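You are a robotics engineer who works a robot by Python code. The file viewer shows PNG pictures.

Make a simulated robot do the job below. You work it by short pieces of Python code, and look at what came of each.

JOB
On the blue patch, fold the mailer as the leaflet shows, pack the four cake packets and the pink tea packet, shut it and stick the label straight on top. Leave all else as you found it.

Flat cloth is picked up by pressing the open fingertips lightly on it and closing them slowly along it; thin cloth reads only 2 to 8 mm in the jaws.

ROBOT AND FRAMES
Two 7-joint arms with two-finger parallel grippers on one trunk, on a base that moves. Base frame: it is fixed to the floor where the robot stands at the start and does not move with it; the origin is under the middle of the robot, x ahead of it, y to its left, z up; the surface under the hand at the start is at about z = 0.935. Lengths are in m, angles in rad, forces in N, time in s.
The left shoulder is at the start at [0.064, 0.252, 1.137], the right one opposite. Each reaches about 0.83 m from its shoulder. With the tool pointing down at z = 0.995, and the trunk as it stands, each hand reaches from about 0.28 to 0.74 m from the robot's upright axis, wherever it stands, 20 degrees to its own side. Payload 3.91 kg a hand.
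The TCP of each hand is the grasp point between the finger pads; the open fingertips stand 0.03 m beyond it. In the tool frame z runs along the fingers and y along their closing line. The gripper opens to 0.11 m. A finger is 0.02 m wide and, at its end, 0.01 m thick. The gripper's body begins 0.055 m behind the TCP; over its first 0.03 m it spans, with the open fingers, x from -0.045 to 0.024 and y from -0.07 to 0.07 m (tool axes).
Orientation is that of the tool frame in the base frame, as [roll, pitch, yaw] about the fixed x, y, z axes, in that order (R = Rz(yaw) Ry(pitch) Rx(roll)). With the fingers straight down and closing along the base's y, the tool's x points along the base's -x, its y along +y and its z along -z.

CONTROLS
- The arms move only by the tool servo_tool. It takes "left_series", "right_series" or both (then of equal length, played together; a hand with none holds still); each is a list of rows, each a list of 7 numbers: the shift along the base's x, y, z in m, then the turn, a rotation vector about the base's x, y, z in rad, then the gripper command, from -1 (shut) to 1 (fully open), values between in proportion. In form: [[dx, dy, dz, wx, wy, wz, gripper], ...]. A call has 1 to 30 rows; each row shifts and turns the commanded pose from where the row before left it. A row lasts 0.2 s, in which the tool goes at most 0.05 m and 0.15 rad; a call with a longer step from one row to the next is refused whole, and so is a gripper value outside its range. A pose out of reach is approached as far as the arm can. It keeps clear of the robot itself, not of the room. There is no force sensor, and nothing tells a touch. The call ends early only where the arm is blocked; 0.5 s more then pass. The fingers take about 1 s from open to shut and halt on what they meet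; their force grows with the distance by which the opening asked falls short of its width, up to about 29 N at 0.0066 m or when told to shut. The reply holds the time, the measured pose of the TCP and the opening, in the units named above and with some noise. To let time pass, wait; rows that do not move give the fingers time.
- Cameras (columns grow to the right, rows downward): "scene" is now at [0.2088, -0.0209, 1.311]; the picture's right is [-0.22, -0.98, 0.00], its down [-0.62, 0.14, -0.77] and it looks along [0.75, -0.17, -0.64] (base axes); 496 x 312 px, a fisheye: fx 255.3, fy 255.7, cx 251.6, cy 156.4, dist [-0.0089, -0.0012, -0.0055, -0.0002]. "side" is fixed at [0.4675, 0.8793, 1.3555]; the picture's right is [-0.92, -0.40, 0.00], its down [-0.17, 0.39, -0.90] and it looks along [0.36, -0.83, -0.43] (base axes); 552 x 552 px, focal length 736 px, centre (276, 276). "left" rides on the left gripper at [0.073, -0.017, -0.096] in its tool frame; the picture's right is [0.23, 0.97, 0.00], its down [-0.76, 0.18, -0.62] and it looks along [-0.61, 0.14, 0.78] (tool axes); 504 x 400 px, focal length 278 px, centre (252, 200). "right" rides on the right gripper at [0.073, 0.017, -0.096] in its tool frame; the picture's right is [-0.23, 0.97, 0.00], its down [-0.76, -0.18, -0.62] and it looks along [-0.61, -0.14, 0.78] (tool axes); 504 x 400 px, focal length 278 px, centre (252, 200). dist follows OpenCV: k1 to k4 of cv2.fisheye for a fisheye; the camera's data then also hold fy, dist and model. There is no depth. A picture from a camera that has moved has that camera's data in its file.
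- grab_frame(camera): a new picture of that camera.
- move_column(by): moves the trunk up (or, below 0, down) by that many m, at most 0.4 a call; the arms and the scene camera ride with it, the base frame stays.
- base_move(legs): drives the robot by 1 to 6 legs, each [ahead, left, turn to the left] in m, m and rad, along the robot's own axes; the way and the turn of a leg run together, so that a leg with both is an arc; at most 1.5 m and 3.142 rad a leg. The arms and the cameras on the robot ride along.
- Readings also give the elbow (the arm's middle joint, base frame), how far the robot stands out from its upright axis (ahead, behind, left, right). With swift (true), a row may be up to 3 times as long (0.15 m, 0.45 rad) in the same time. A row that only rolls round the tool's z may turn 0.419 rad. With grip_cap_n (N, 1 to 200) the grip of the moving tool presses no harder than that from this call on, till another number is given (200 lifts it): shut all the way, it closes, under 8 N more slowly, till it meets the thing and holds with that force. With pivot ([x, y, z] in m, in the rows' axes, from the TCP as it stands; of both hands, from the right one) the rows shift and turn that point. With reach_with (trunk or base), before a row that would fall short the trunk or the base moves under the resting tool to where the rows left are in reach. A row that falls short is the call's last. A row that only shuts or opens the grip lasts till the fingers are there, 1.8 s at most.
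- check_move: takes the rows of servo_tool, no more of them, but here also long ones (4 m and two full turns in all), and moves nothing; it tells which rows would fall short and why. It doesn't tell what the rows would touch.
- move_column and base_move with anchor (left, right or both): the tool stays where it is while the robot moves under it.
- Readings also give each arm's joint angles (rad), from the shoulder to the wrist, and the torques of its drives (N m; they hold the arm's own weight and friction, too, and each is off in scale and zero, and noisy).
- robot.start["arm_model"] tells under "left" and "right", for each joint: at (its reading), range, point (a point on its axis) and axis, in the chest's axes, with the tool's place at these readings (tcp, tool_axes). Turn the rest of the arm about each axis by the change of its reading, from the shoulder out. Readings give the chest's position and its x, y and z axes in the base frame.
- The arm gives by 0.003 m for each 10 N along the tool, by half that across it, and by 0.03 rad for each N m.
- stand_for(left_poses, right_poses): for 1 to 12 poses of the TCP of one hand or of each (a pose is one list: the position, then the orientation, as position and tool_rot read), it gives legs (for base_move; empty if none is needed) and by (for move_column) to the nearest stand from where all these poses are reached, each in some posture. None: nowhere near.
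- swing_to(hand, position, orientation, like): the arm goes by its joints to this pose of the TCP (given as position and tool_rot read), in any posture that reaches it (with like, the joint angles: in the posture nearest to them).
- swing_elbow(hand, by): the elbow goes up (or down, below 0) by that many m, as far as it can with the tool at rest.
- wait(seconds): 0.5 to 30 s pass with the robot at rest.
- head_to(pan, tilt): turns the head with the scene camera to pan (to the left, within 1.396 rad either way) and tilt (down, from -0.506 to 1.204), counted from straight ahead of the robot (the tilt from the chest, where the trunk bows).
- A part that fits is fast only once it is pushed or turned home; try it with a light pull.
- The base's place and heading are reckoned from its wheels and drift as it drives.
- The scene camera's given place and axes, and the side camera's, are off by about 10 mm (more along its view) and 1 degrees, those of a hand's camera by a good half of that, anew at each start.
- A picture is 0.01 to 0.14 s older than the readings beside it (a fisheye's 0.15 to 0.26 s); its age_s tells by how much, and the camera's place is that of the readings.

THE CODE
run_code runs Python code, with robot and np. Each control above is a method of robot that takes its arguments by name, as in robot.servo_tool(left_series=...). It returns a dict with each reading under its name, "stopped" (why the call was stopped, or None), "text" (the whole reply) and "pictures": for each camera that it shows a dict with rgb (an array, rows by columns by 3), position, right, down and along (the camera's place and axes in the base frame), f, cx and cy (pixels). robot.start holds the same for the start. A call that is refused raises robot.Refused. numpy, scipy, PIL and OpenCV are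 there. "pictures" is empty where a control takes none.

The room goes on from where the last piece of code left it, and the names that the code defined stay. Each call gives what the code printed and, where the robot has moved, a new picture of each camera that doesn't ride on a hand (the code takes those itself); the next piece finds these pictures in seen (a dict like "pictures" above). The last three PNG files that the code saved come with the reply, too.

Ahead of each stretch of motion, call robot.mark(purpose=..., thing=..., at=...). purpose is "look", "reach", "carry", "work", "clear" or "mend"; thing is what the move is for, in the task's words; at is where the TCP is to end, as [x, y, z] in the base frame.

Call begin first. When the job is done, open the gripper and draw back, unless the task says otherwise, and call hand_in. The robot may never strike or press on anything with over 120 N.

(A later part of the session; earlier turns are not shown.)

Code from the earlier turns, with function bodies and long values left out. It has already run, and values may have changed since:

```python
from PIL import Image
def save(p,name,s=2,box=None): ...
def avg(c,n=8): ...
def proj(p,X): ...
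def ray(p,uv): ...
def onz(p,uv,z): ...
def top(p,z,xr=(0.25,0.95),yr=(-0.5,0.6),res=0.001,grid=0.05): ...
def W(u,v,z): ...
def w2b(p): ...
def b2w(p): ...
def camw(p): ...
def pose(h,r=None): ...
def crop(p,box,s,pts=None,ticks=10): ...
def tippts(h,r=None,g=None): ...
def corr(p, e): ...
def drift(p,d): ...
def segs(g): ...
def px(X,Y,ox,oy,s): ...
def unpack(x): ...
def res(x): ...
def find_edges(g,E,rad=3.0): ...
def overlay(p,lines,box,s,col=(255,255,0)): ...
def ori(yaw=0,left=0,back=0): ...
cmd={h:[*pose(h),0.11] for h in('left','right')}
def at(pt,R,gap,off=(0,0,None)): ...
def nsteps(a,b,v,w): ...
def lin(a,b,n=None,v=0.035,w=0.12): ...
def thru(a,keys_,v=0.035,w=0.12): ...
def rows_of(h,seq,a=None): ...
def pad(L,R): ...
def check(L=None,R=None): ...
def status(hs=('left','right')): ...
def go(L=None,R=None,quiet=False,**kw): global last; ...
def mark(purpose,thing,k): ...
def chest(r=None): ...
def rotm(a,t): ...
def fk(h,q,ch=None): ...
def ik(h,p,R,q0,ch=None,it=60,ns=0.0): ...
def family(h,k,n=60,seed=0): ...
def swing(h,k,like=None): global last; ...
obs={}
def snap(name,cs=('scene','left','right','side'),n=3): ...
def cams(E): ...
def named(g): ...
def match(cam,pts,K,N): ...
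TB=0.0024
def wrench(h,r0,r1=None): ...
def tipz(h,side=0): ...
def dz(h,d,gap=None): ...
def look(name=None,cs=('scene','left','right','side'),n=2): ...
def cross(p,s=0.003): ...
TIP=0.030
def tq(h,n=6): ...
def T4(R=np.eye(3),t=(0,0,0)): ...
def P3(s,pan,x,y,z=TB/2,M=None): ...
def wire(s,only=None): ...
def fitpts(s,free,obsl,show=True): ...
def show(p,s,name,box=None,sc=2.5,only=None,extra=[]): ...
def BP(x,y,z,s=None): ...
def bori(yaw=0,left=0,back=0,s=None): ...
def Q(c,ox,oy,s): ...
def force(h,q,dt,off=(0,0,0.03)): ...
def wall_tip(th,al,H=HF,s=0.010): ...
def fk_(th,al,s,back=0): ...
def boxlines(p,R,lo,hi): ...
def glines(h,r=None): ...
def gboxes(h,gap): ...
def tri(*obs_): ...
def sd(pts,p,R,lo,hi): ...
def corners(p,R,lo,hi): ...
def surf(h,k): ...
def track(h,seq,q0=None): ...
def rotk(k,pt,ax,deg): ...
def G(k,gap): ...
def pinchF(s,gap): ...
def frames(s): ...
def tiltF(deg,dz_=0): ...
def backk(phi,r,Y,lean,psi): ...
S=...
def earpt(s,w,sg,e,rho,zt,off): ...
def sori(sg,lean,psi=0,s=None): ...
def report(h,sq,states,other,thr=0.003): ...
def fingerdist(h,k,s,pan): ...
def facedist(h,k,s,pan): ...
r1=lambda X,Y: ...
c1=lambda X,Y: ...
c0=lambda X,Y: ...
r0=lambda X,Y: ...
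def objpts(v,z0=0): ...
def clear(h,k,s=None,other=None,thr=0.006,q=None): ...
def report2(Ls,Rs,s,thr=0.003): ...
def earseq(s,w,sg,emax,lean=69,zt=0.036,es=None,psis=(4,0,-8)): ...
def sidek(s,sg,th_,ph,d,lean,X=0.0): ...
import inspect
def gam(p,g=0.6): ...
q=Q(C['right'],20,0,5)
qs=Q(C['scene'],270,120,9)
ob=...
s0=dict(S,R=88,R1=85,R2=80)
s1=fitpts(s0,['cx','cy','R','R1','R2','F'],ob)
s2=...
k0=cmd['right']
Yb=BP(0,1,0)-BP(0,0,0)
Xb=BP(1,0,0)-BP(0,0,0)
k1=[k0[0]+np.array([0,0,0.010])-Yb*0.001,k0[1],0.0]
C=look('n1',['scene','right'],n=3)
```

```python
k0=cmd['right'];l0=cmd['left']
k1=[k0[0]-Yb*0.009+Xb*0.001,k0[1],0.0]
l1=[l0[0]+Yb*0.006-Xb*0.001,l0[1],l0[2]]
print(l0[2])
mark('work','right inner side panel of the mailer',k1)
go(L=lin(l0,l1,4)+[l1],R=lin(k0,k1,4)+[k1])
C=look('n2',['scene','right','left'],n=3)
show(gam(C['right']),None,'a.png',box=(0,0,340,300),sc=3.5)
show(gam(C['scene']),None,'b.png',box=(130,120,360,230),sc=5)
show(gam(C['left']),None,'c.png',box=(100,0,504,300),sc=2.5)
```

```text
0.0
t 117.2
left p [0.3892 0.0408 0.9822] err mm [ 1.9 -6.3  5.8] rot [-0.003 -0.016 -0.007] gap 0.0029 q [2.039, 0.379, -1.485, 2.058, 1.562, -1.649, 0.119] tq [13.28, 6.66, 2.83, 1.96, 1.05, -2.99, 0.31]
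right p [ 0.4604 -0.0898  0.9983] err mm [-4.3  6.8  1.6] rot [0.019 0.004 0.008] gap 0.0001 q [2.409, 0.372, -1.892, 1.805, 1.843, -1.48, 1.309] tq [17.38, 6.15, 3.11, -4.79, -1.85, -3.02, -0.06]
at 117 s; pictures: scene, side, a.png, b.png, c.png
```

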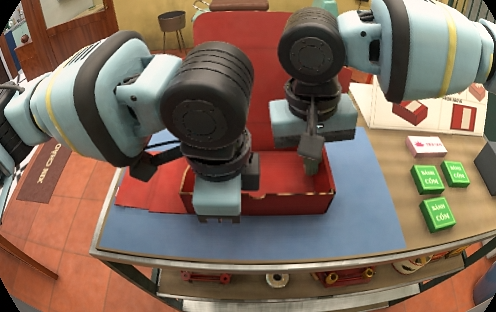

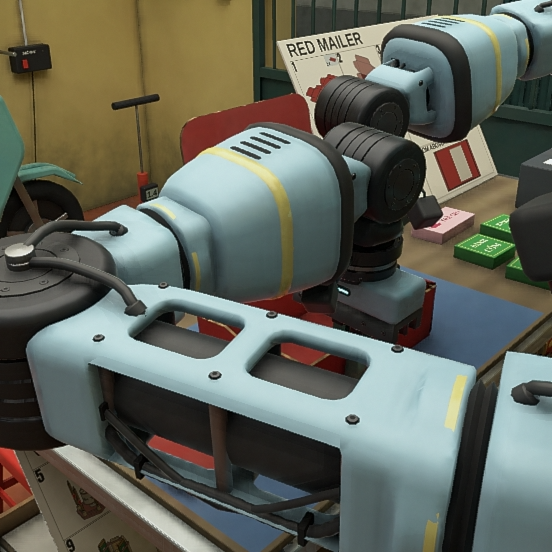

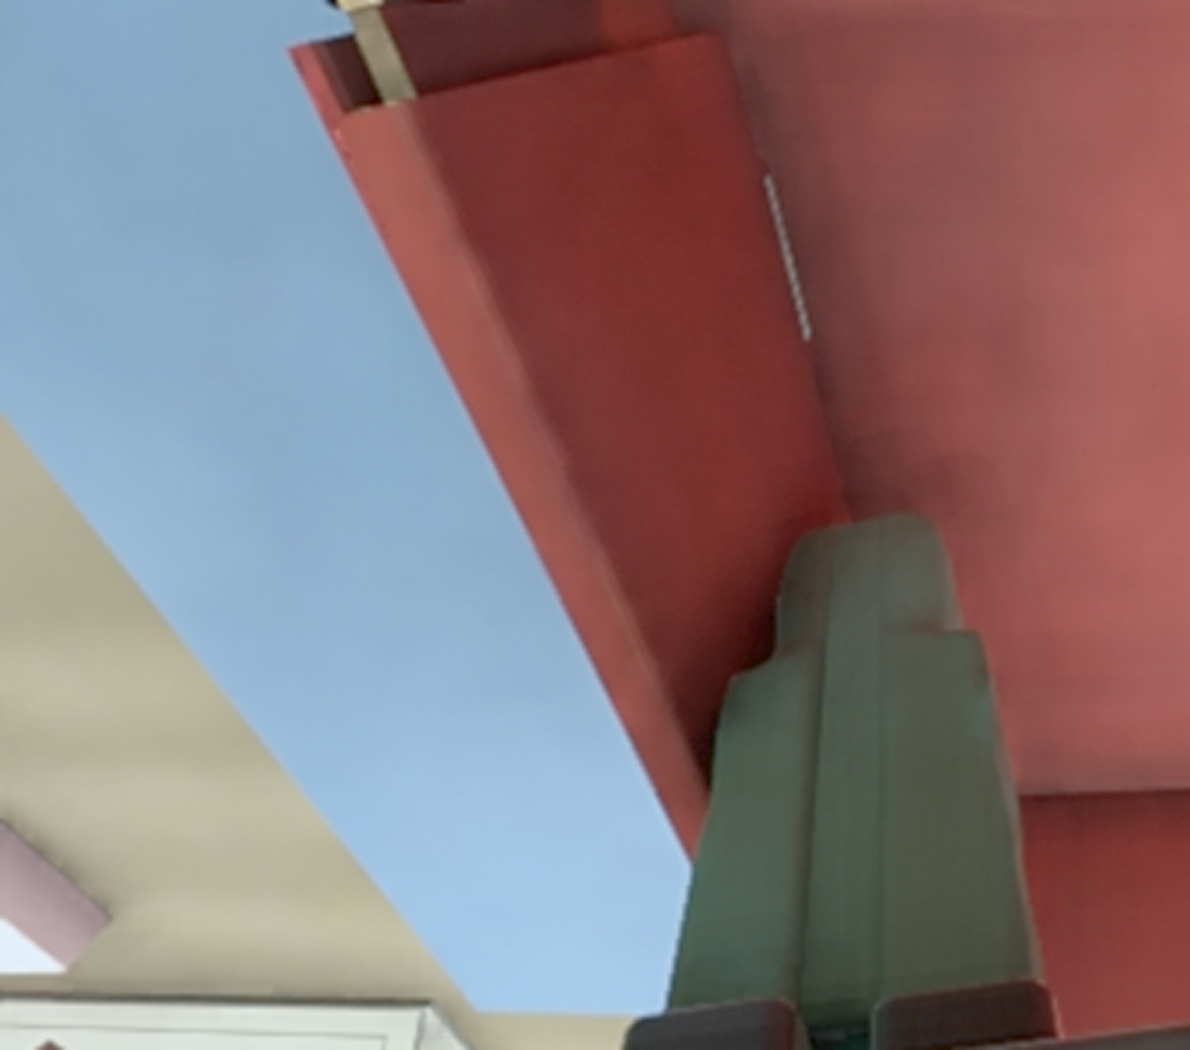

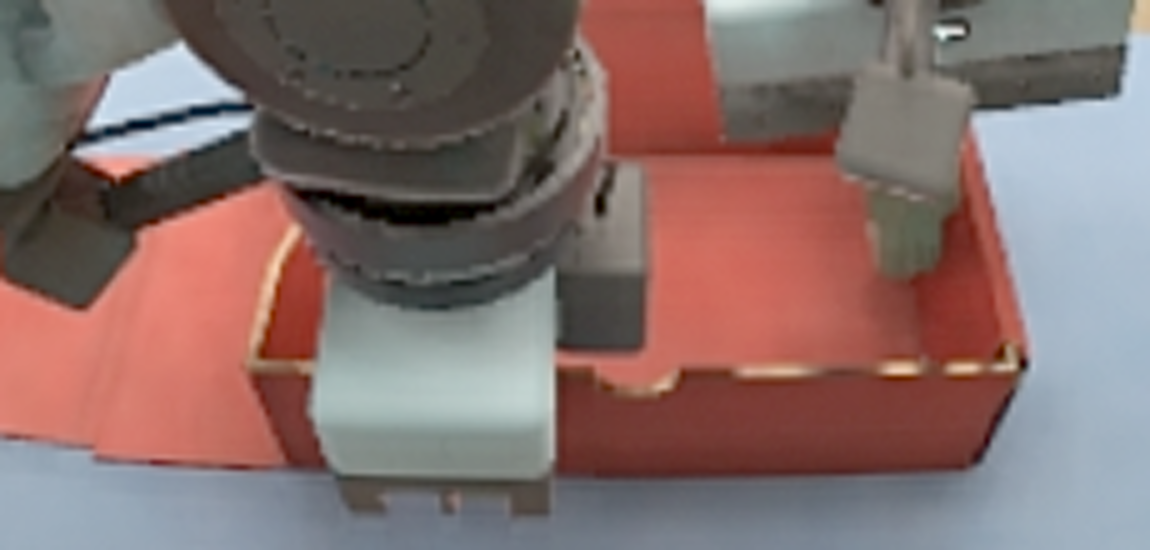

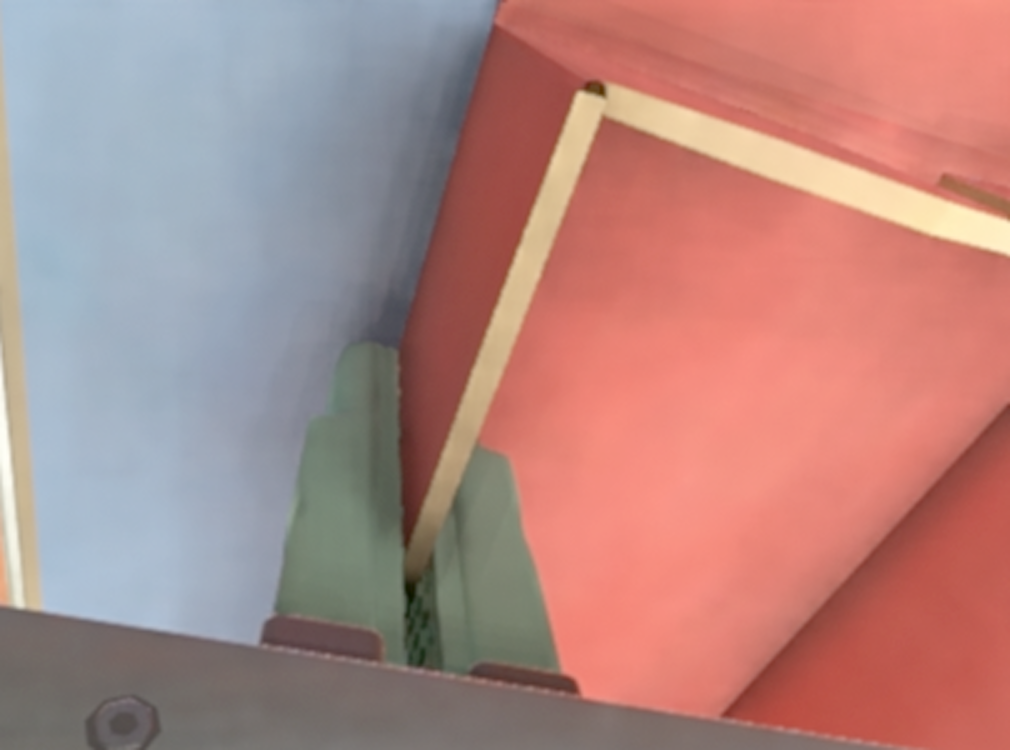

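```python
q=Q(C['right'],0,0,3.5);qs=Q(C['scene'],130,120,5);ql=Q(C['left'],100,0,2.5)
ob=[q('R',(-0.068,-0.1735,-TB/2),290,48),q('R1',(-0.0645,-0.1725,-TB/2),336,117),q('R1',(-0.0645,-0.179,-TB/2),398,102),q('R2',(-0.061,-0.2395,-TB/2),720,33),
 q('R2',(-0.046,-0.2425,0),768,177),q('R2',(-0.024,-0.2425,0),808,338),
 qs('F',(-0.13,-0.1055,0),1008,370),qs('F',(-0.0665,-0.1055,-TB/2),978,467),qs('F',(-0.13,0.1055,0),252,370),qs('F',(-0.0665,0.1055,-TB/2),287,465),ql('F',(-0.13,0.1055,0),590,92),ql('F',(-0.0665,0.1055,-TB/2),497,24)]
s2=fitpts(S,['cx','cy','R','R1','R2','F','yaw'],ob)
def rep(s,sg=-1,h='right'):
    Bi=np.linalg.inv(frames(s)['base']);n='R' if sg<0 else 'L'
    for nm,pan,pt in [('outer top',n,(0,sg*0.1725,0)),('bridge in',n+'1',(0,sg*0.179,0)),('edge',n+'2',(0,sg*0.2395,0)),('tab',n+'2',(0,sg*0.243,0))]:
        print(nm,np.round((Bi@np.r_[P3(s,pan,*pt),1])[:3]*1e3,1))
    k=pose(h);tp=k[0]+k[1]@[0,0,TIP];print('tip',np.round((Bi@np.r_[tp,1])[:3]*1e3,1),facedist(h,[k[0],k[1],0],s,n+'2'))
rep(s2)
show(gam(C['right']),s2,'a.png',box=(0,0,340,300),sc=3.5,only=['base','R2','R1','R'])
show(gam(C['scene']),s2,'b.png',box=(130,120,360,230),sc=5,only=['base','R2','F','L'])
```

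```text
{'cx': 0.4588, 'cy': -0.0041, 'R': 89.044, 'R1': 75.1992, 'R2': 102.5806, 'F': 85.5941, 'yaw': -0.1143} [0.9, 2.4, -1.1, -0.6, 0.0, -0.4, 3.3, 0.0, -1.0, -0.8, -0.3, 2.8, 2.9, 0.9, -2.3, 1.7, -0.8, -1.1, 1.4, 0.5, 0.2, -0.5, -0.5, 1.1]
outer top [   0.  -109.1   64.5]
bridge in [   0.  -102.8   66.3]
edge [  0.  -99.5   5.8]
tab [  0.  -99.3   2.4]
tip [  1.9 -90.4  24. ] -0.0006292287451710457
at 117 s; pictures: a.png, b.png
```

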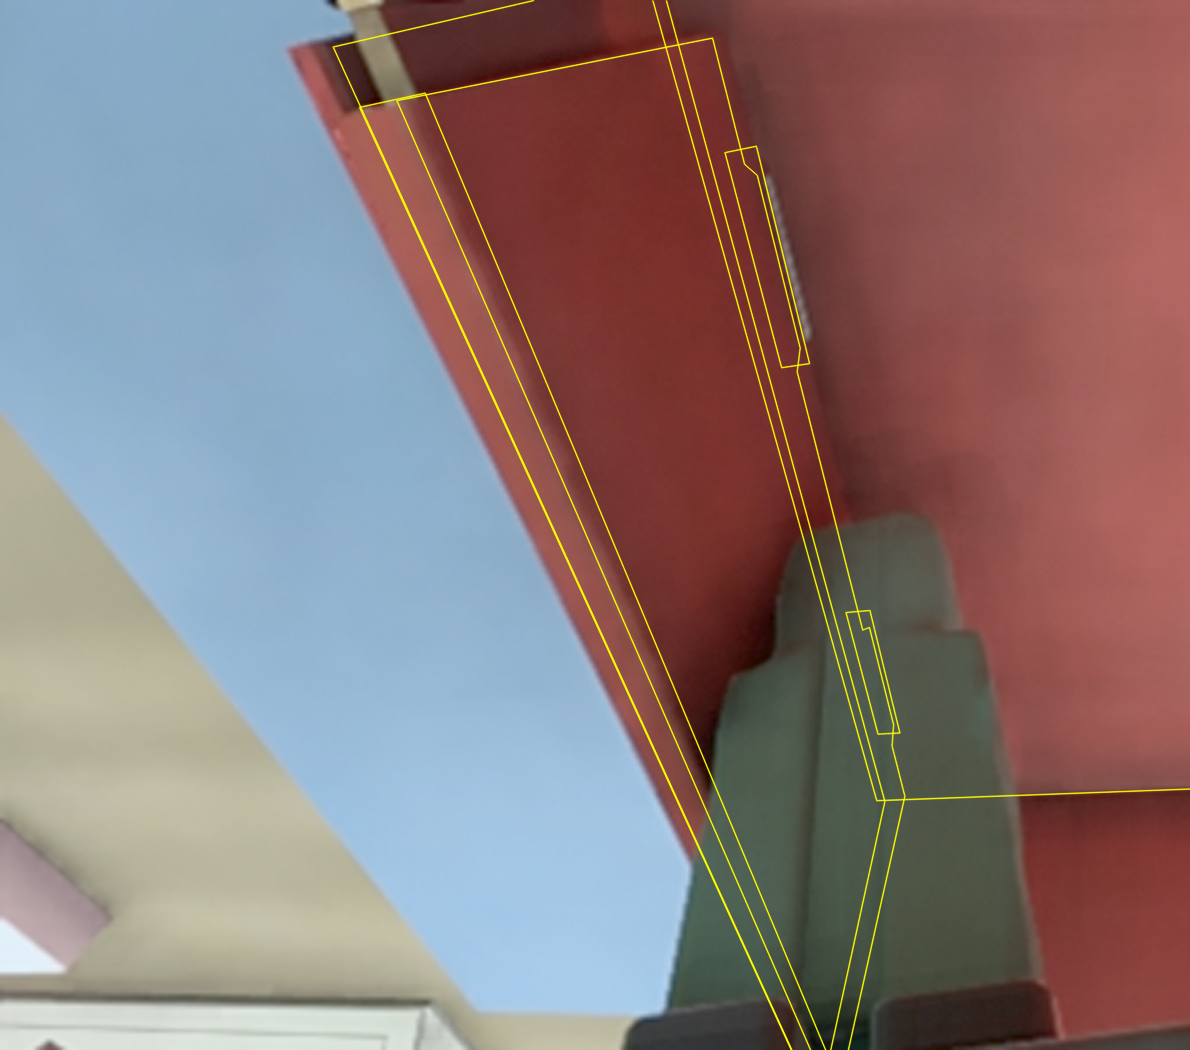

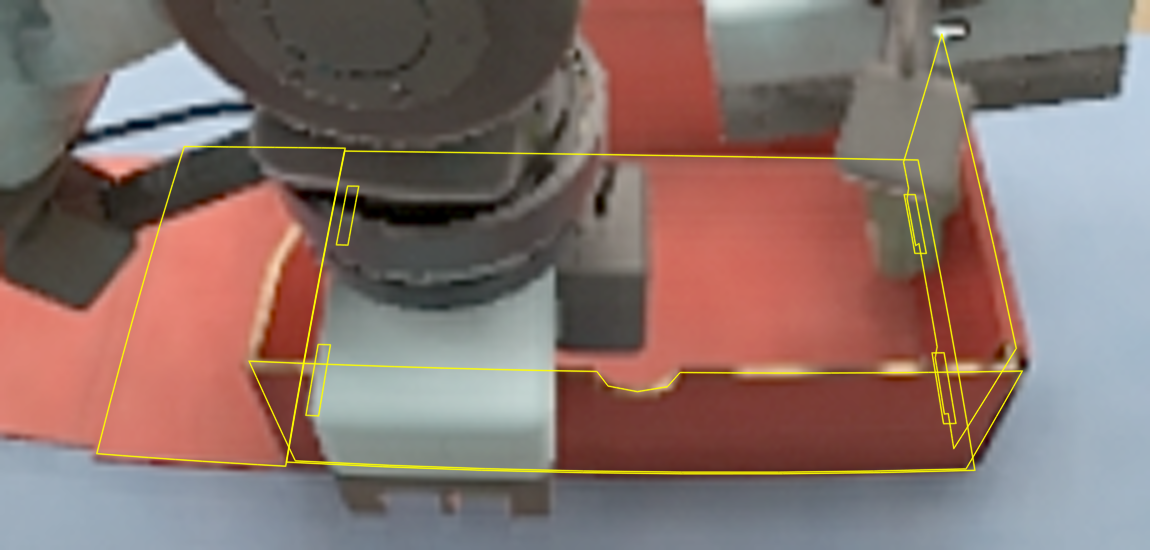

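```python
S.update({k:s2[k] for k in ['cx','cy','R','R1','R2','F','yaw']})
k0=cmd['right'];l0=cmd['left']
k1=[k0[0]-Yb*0.004,k0[1],0.0]
l1=[l0[0]+Yb*0.001,l0[1],l0[2]]
mark('work','right inner side panel of the mailer',k1)
go(L=lin(l0,l1,2)+[l1],R=lin(k0,k1,2)+[k1])
C=look('n3',['scene','right','left'],n=3)
show(gam(C['right']),None,'a.png',box=(0,0,340,300),sc=3.5)
show(gam(C['scene']),None,'b.png',box=(130,120,360,230),sc=5)
```

```text
t 117.9
left p [0.3892 0.0413 0.9824] err mm [ 2.  -6.7  6. ] rot [-0.005 -0.014 -0.011] gap 0.0029 q [2.039, 0.38, -1.485, 2.058, 1.56, -1.648, 0.113] tq [12.92, 7.86, 2.3, 2.59, 1.41, -3.83, 0.44]
right p [ 0.46   -0.0907  0.9988] err mm [-4.8  9.9  2.1] rot [0.021 0.004 0.007] gap 0.0001 q [2.409, 0.379, -1.89, 1.81, 1.843, -1.478, 1.307] tq [18.14, 9.02, 1.6, -5.77, -2.59, -4.51, -0.14]
at 118 s; pictures: scene, side, a.png, b.png
```

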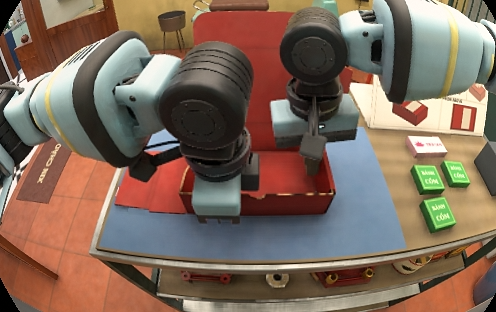

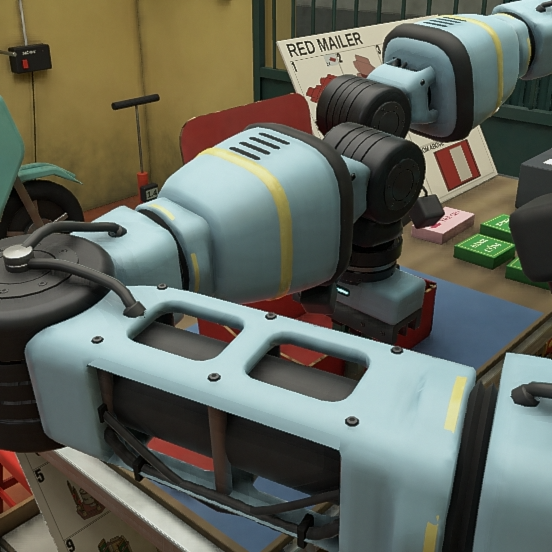

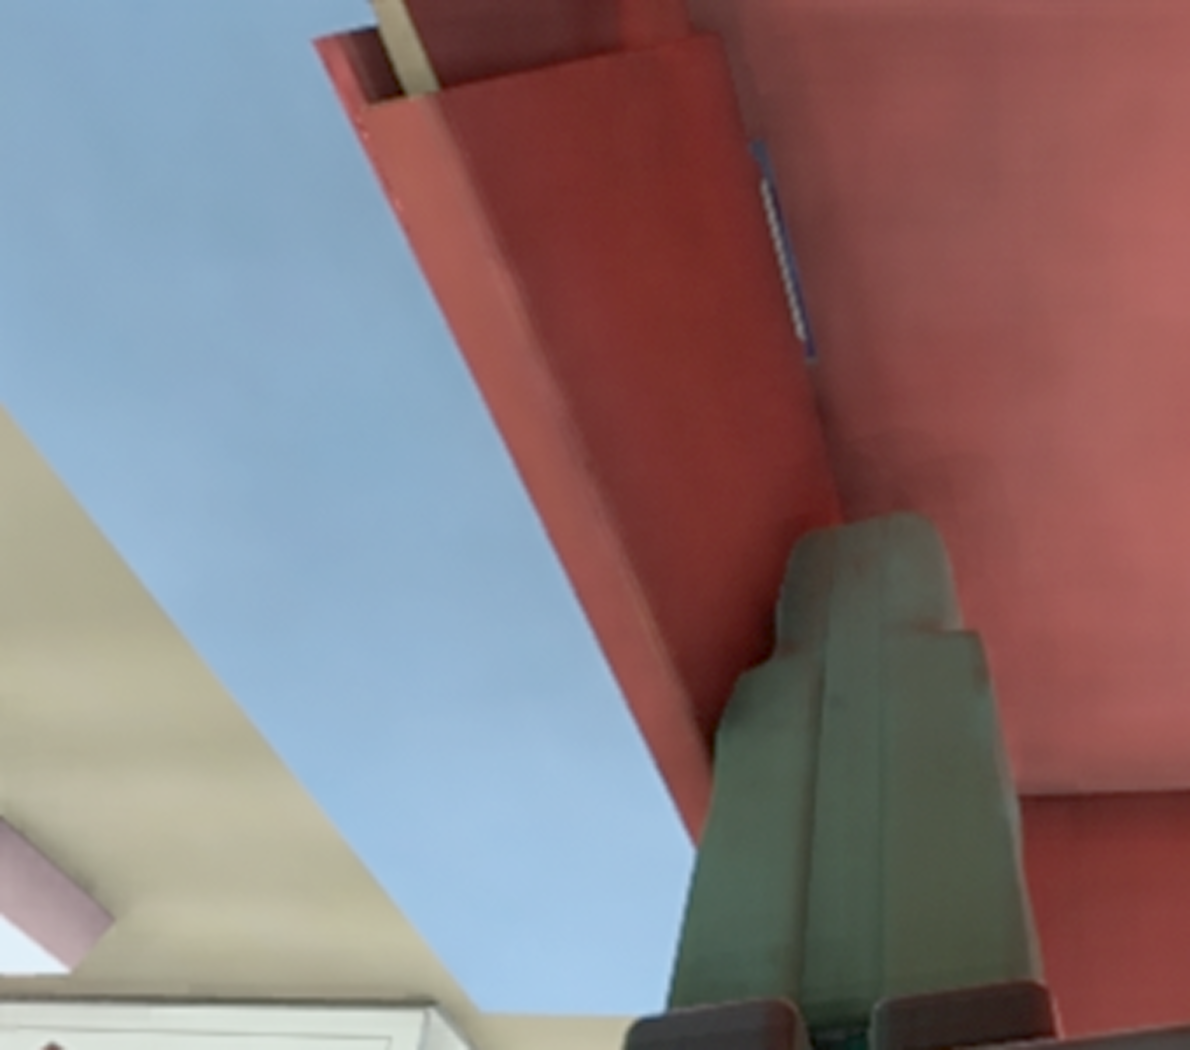

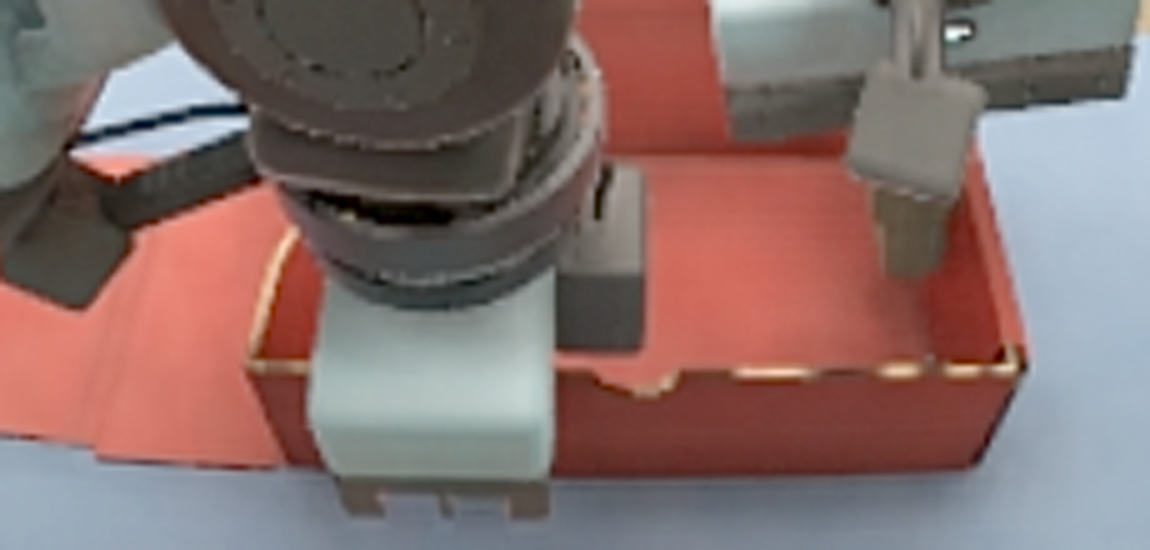

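```python
k0=cmd['right'];l0=cmd['left']
k1=[k0[0]+np.array([0,0,-0.005]),k0[1],0.0]
pr=pose('right')[0];pl=pose('left')[0]
k2=[np.array([pr[0]+0.001,pr[1]+0.001,k1[0][2]+0.002]),k0[1],0.0]
k3=[k2[0]+np.array([0,0.006,0.002]),k0[1],0.0]
l2=[np.array([pl[0],pl[1],l0[0][2]]),l0[1],l0[2]]
mark('work','right inner side panel of the mailer',k3)
go(L=[l0,l0]+lin(l0,l2,3)+[l2,l2],R=lin(k0,k1,2)+lin(k1,k2,3)+lin(k2,k3,2))
C=look('n4',['scene','right','left'],n=3)
show(gam(C['right']),None,'a.png',box=(0,0,340,300),sc=3.5)
show(gam(C['scene']),None,'b.png',box=(130,120,360,230),sc=5)
```

```text
t 119.6
left p [0.3902 0.0401 0.9803] err mm [ 1.1 -1.2  3.9] rot [-0.003 -0.01  -0.004] gap 0.0029 q [2.037, 0.379, -1.484, 2.053, 1.564, -1.651, 0.117] tq [13.49, 2.07, 5.05, 1.48, -0.08, -0.05, 0.34]
right p [ 0.4604 -0.0832  0.9974] err mm [-0.7  0.5  1.7] rot [0.001 0.001 0.003] gap 0.0001 q [2.403, 0.347, -1.887, 1.792, 1.838, -1.494, 1.326] tq [15.98, 0.37, 7.66, -2.85, -0.01, -0.17, 0.02]
at 120 s; pictures: scene, side, a.png, b.png
```

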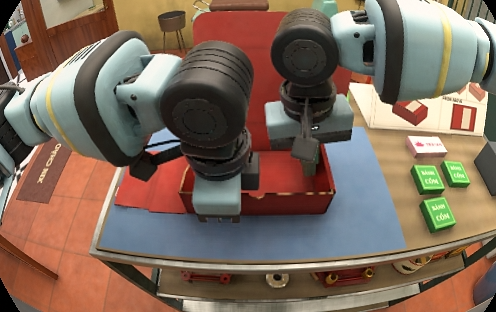

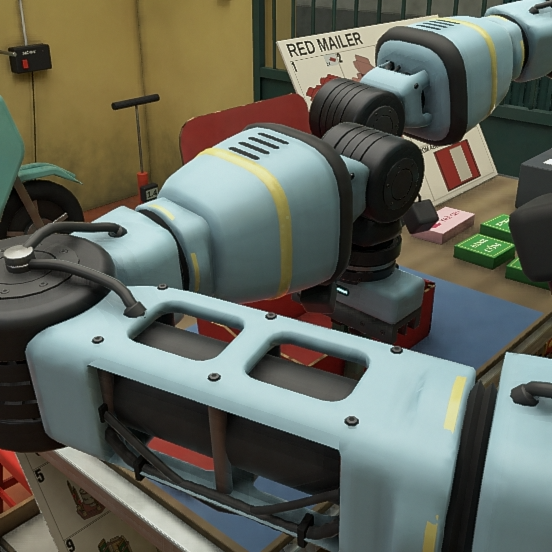

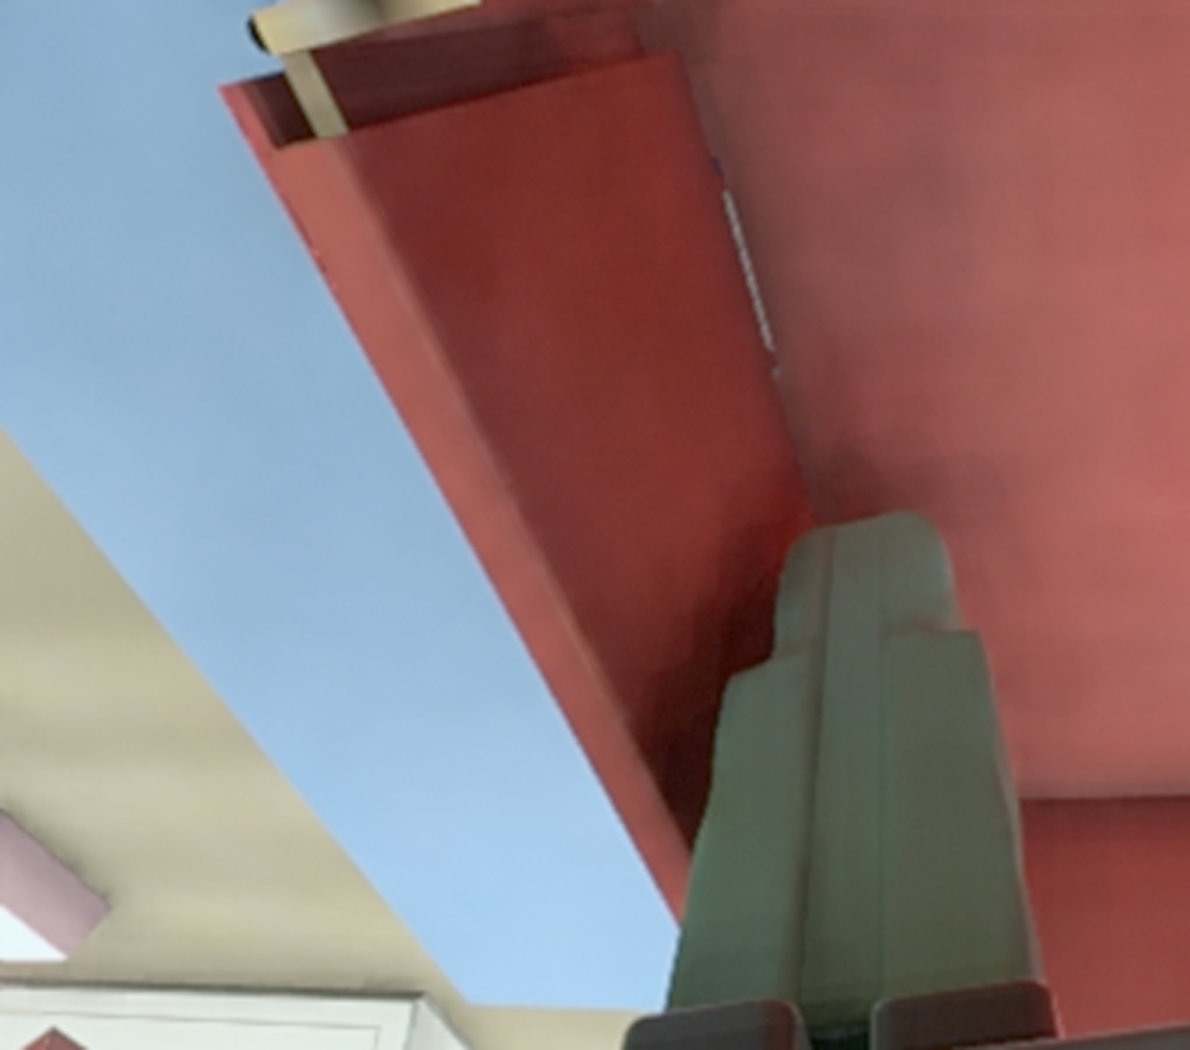

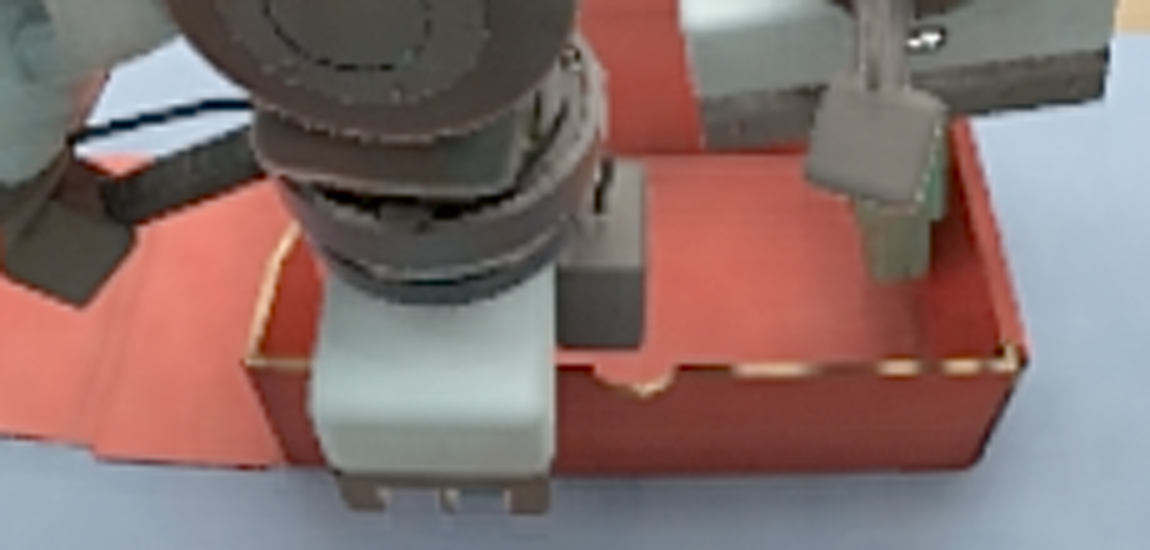

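```python
C=look('n4',['right'],n=6)
ims=[crop(obs['n2']['right'],(195,0,255,120),8),crop(obs['n3']['right'],(195,0,255,120),8),crop(obs['n4']['right'],(182,2,242,122),8)]
Image.fromarray(np.hstack(ims)).save('a.png')
ims=[crop(obs['n2']['right'],(75,0,135,60),8),crop(obs['n3']['right'],(80,0,140,60),8),crop(obs['n4']['right'],(55,0,115,60),8)]
Image.fromarray(np.hstack(ims)).save('b.png')
print(list(obs.keys()))
```

```text
['h0', 'h1', 'n0', 'n1', 'n2', 'n3', 'n4']
at 120 s; pictures: a.png, b.png
```

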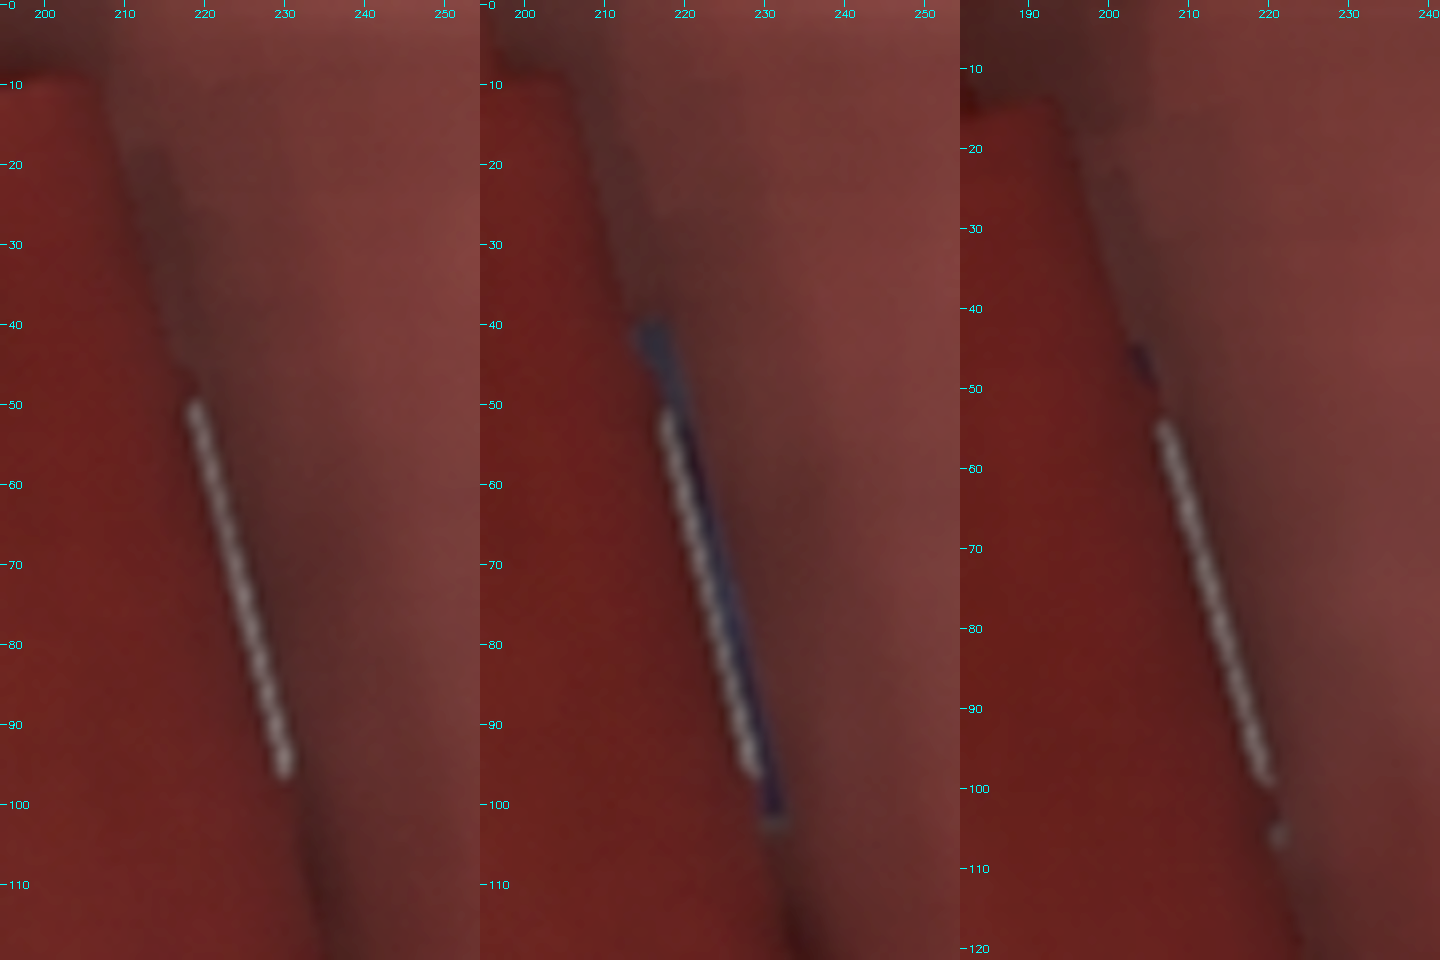

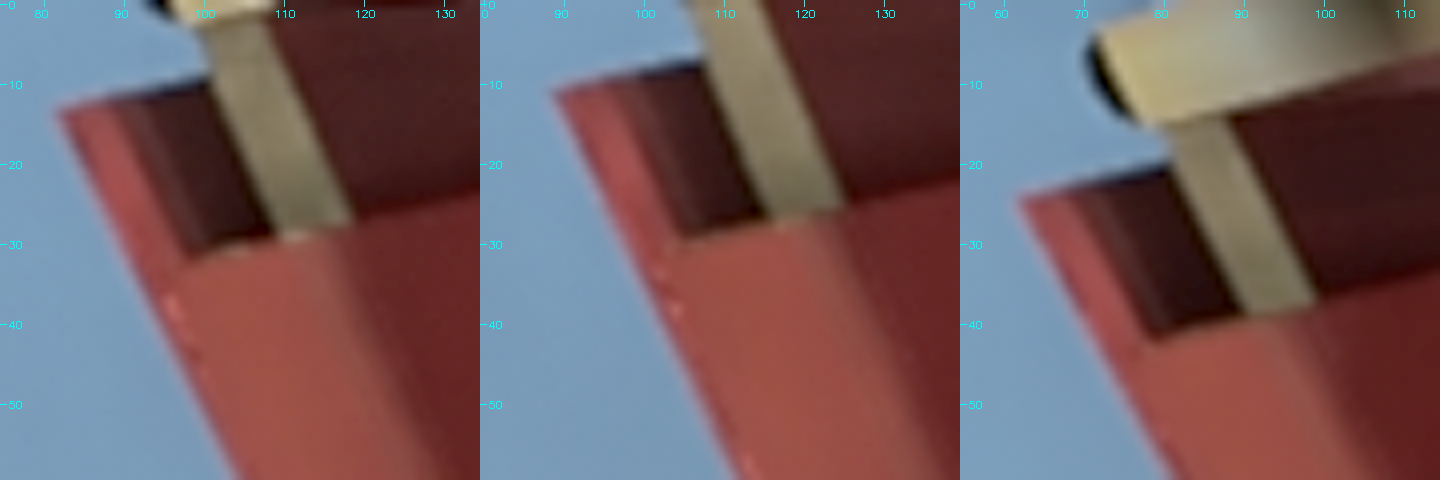

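```python
C=look('n4',['scene','right','left'],n=4)
q=Q(C['right'],0,0,3.5);qs=Q(C['scene'],130,120,5)
ob=[q('R',(-0.068,-0.1735,-TB/2),220,87),q('R1',(-0.0645,-0.1725,-TB/2),268,152),q('R1',(-0.0645,-0.179,-TB/2),325,137),q('R2',(-0.061,-0.2395,-TB/2),678,50),
 q('base',(-0.049,-0.100,TB/2),718,158),q('base',(-0.021,-0.100,TB/2),778,374),q('F',(-0.13,-0.1055,-TB/2),252,14),
 qs('F',(-0.13,-0.1055,0),1008,367),qs('F',(-0.0665,-0.1055,-TB/2),976,467),qs('F',(-0.13,0.1055,0),250,365),qs('F',(-0.0665,0.1055,-TB/2),285,465),qs('L',(-0.068,0.1725,0),93,459)]
s2=fitpts(S,['cx','cy','R','R1','R2','F','yaw'],ob);rep(s2)
show(gam(C['right']),s2,'a.png',box=(0,0,504,300),sc=2.5,only=['base','R2','R1','R','F','B'])
show(gam(C['scene']),s2,'b.png',box=(90,0,360,230),sc=4.5)
show(gam(C['left']),s2,'c.png',box=(0,0,504,300),sc=2.5,only=['base','F','FL','L','BL','B'])
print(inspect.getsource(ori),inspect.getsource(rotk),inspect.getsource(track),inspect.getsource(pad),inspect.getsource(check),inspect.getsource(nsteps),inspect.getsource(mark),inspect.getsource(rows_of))
```

```text
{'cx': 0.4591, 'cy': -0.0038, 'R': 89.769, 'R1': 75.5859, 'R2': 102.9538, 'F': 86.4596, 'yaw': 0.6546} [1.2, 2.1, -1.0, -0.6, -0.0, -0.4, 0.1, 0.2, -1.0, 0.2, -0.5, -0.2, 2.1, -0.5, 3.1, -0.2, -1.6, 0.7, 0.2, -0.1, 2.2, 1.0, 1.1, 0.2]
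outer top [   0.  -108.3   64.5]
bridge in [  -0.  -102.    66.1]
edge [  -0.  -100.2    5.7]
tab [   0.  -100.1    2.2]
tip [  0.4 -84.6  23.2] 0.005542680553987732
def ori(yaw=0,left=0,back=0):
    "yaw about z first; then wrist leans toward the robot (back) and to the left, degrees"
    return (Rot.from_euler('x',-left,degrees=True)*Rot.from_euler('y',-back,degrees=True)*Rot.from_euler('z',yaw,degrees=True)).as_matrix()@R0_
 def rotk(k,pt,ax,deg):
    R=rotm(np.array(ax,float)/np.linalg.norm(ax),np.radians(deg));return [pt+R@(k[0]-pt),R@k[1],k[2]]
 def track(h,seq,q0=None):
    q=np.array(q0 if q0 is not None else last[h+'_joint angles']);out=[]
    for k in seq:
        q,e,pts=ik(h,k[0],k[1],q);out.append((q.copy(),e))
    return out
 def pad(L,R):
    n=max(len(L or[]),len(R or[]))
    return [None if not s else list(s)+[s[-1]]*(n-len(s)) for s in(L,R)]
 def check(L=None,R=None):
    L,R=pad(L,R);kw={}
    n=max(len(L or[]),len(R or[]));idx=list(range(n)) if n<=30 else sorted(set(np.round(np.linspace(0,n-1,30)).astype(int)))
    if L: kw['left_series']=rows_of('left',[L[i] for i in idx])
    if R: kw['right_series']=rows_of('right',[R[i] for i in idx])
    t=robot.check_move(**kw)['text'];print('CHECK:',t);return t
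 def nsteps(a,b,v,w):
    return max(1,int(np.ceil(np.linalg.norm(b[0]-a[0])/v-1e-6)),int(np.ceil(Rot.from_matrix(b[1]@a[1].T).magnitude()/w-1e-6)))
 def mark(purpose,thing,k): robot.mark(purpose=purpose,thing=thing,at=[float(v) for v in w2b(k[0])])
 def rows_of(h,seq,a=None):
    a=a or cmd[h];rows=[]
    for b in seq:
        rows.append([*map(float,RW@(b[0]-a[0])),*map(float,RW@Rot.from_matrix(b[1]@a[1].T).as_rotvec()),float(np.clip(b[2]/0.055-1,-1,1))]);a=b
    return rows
at 120 s; pictures: a.png, b.png, c.png
```

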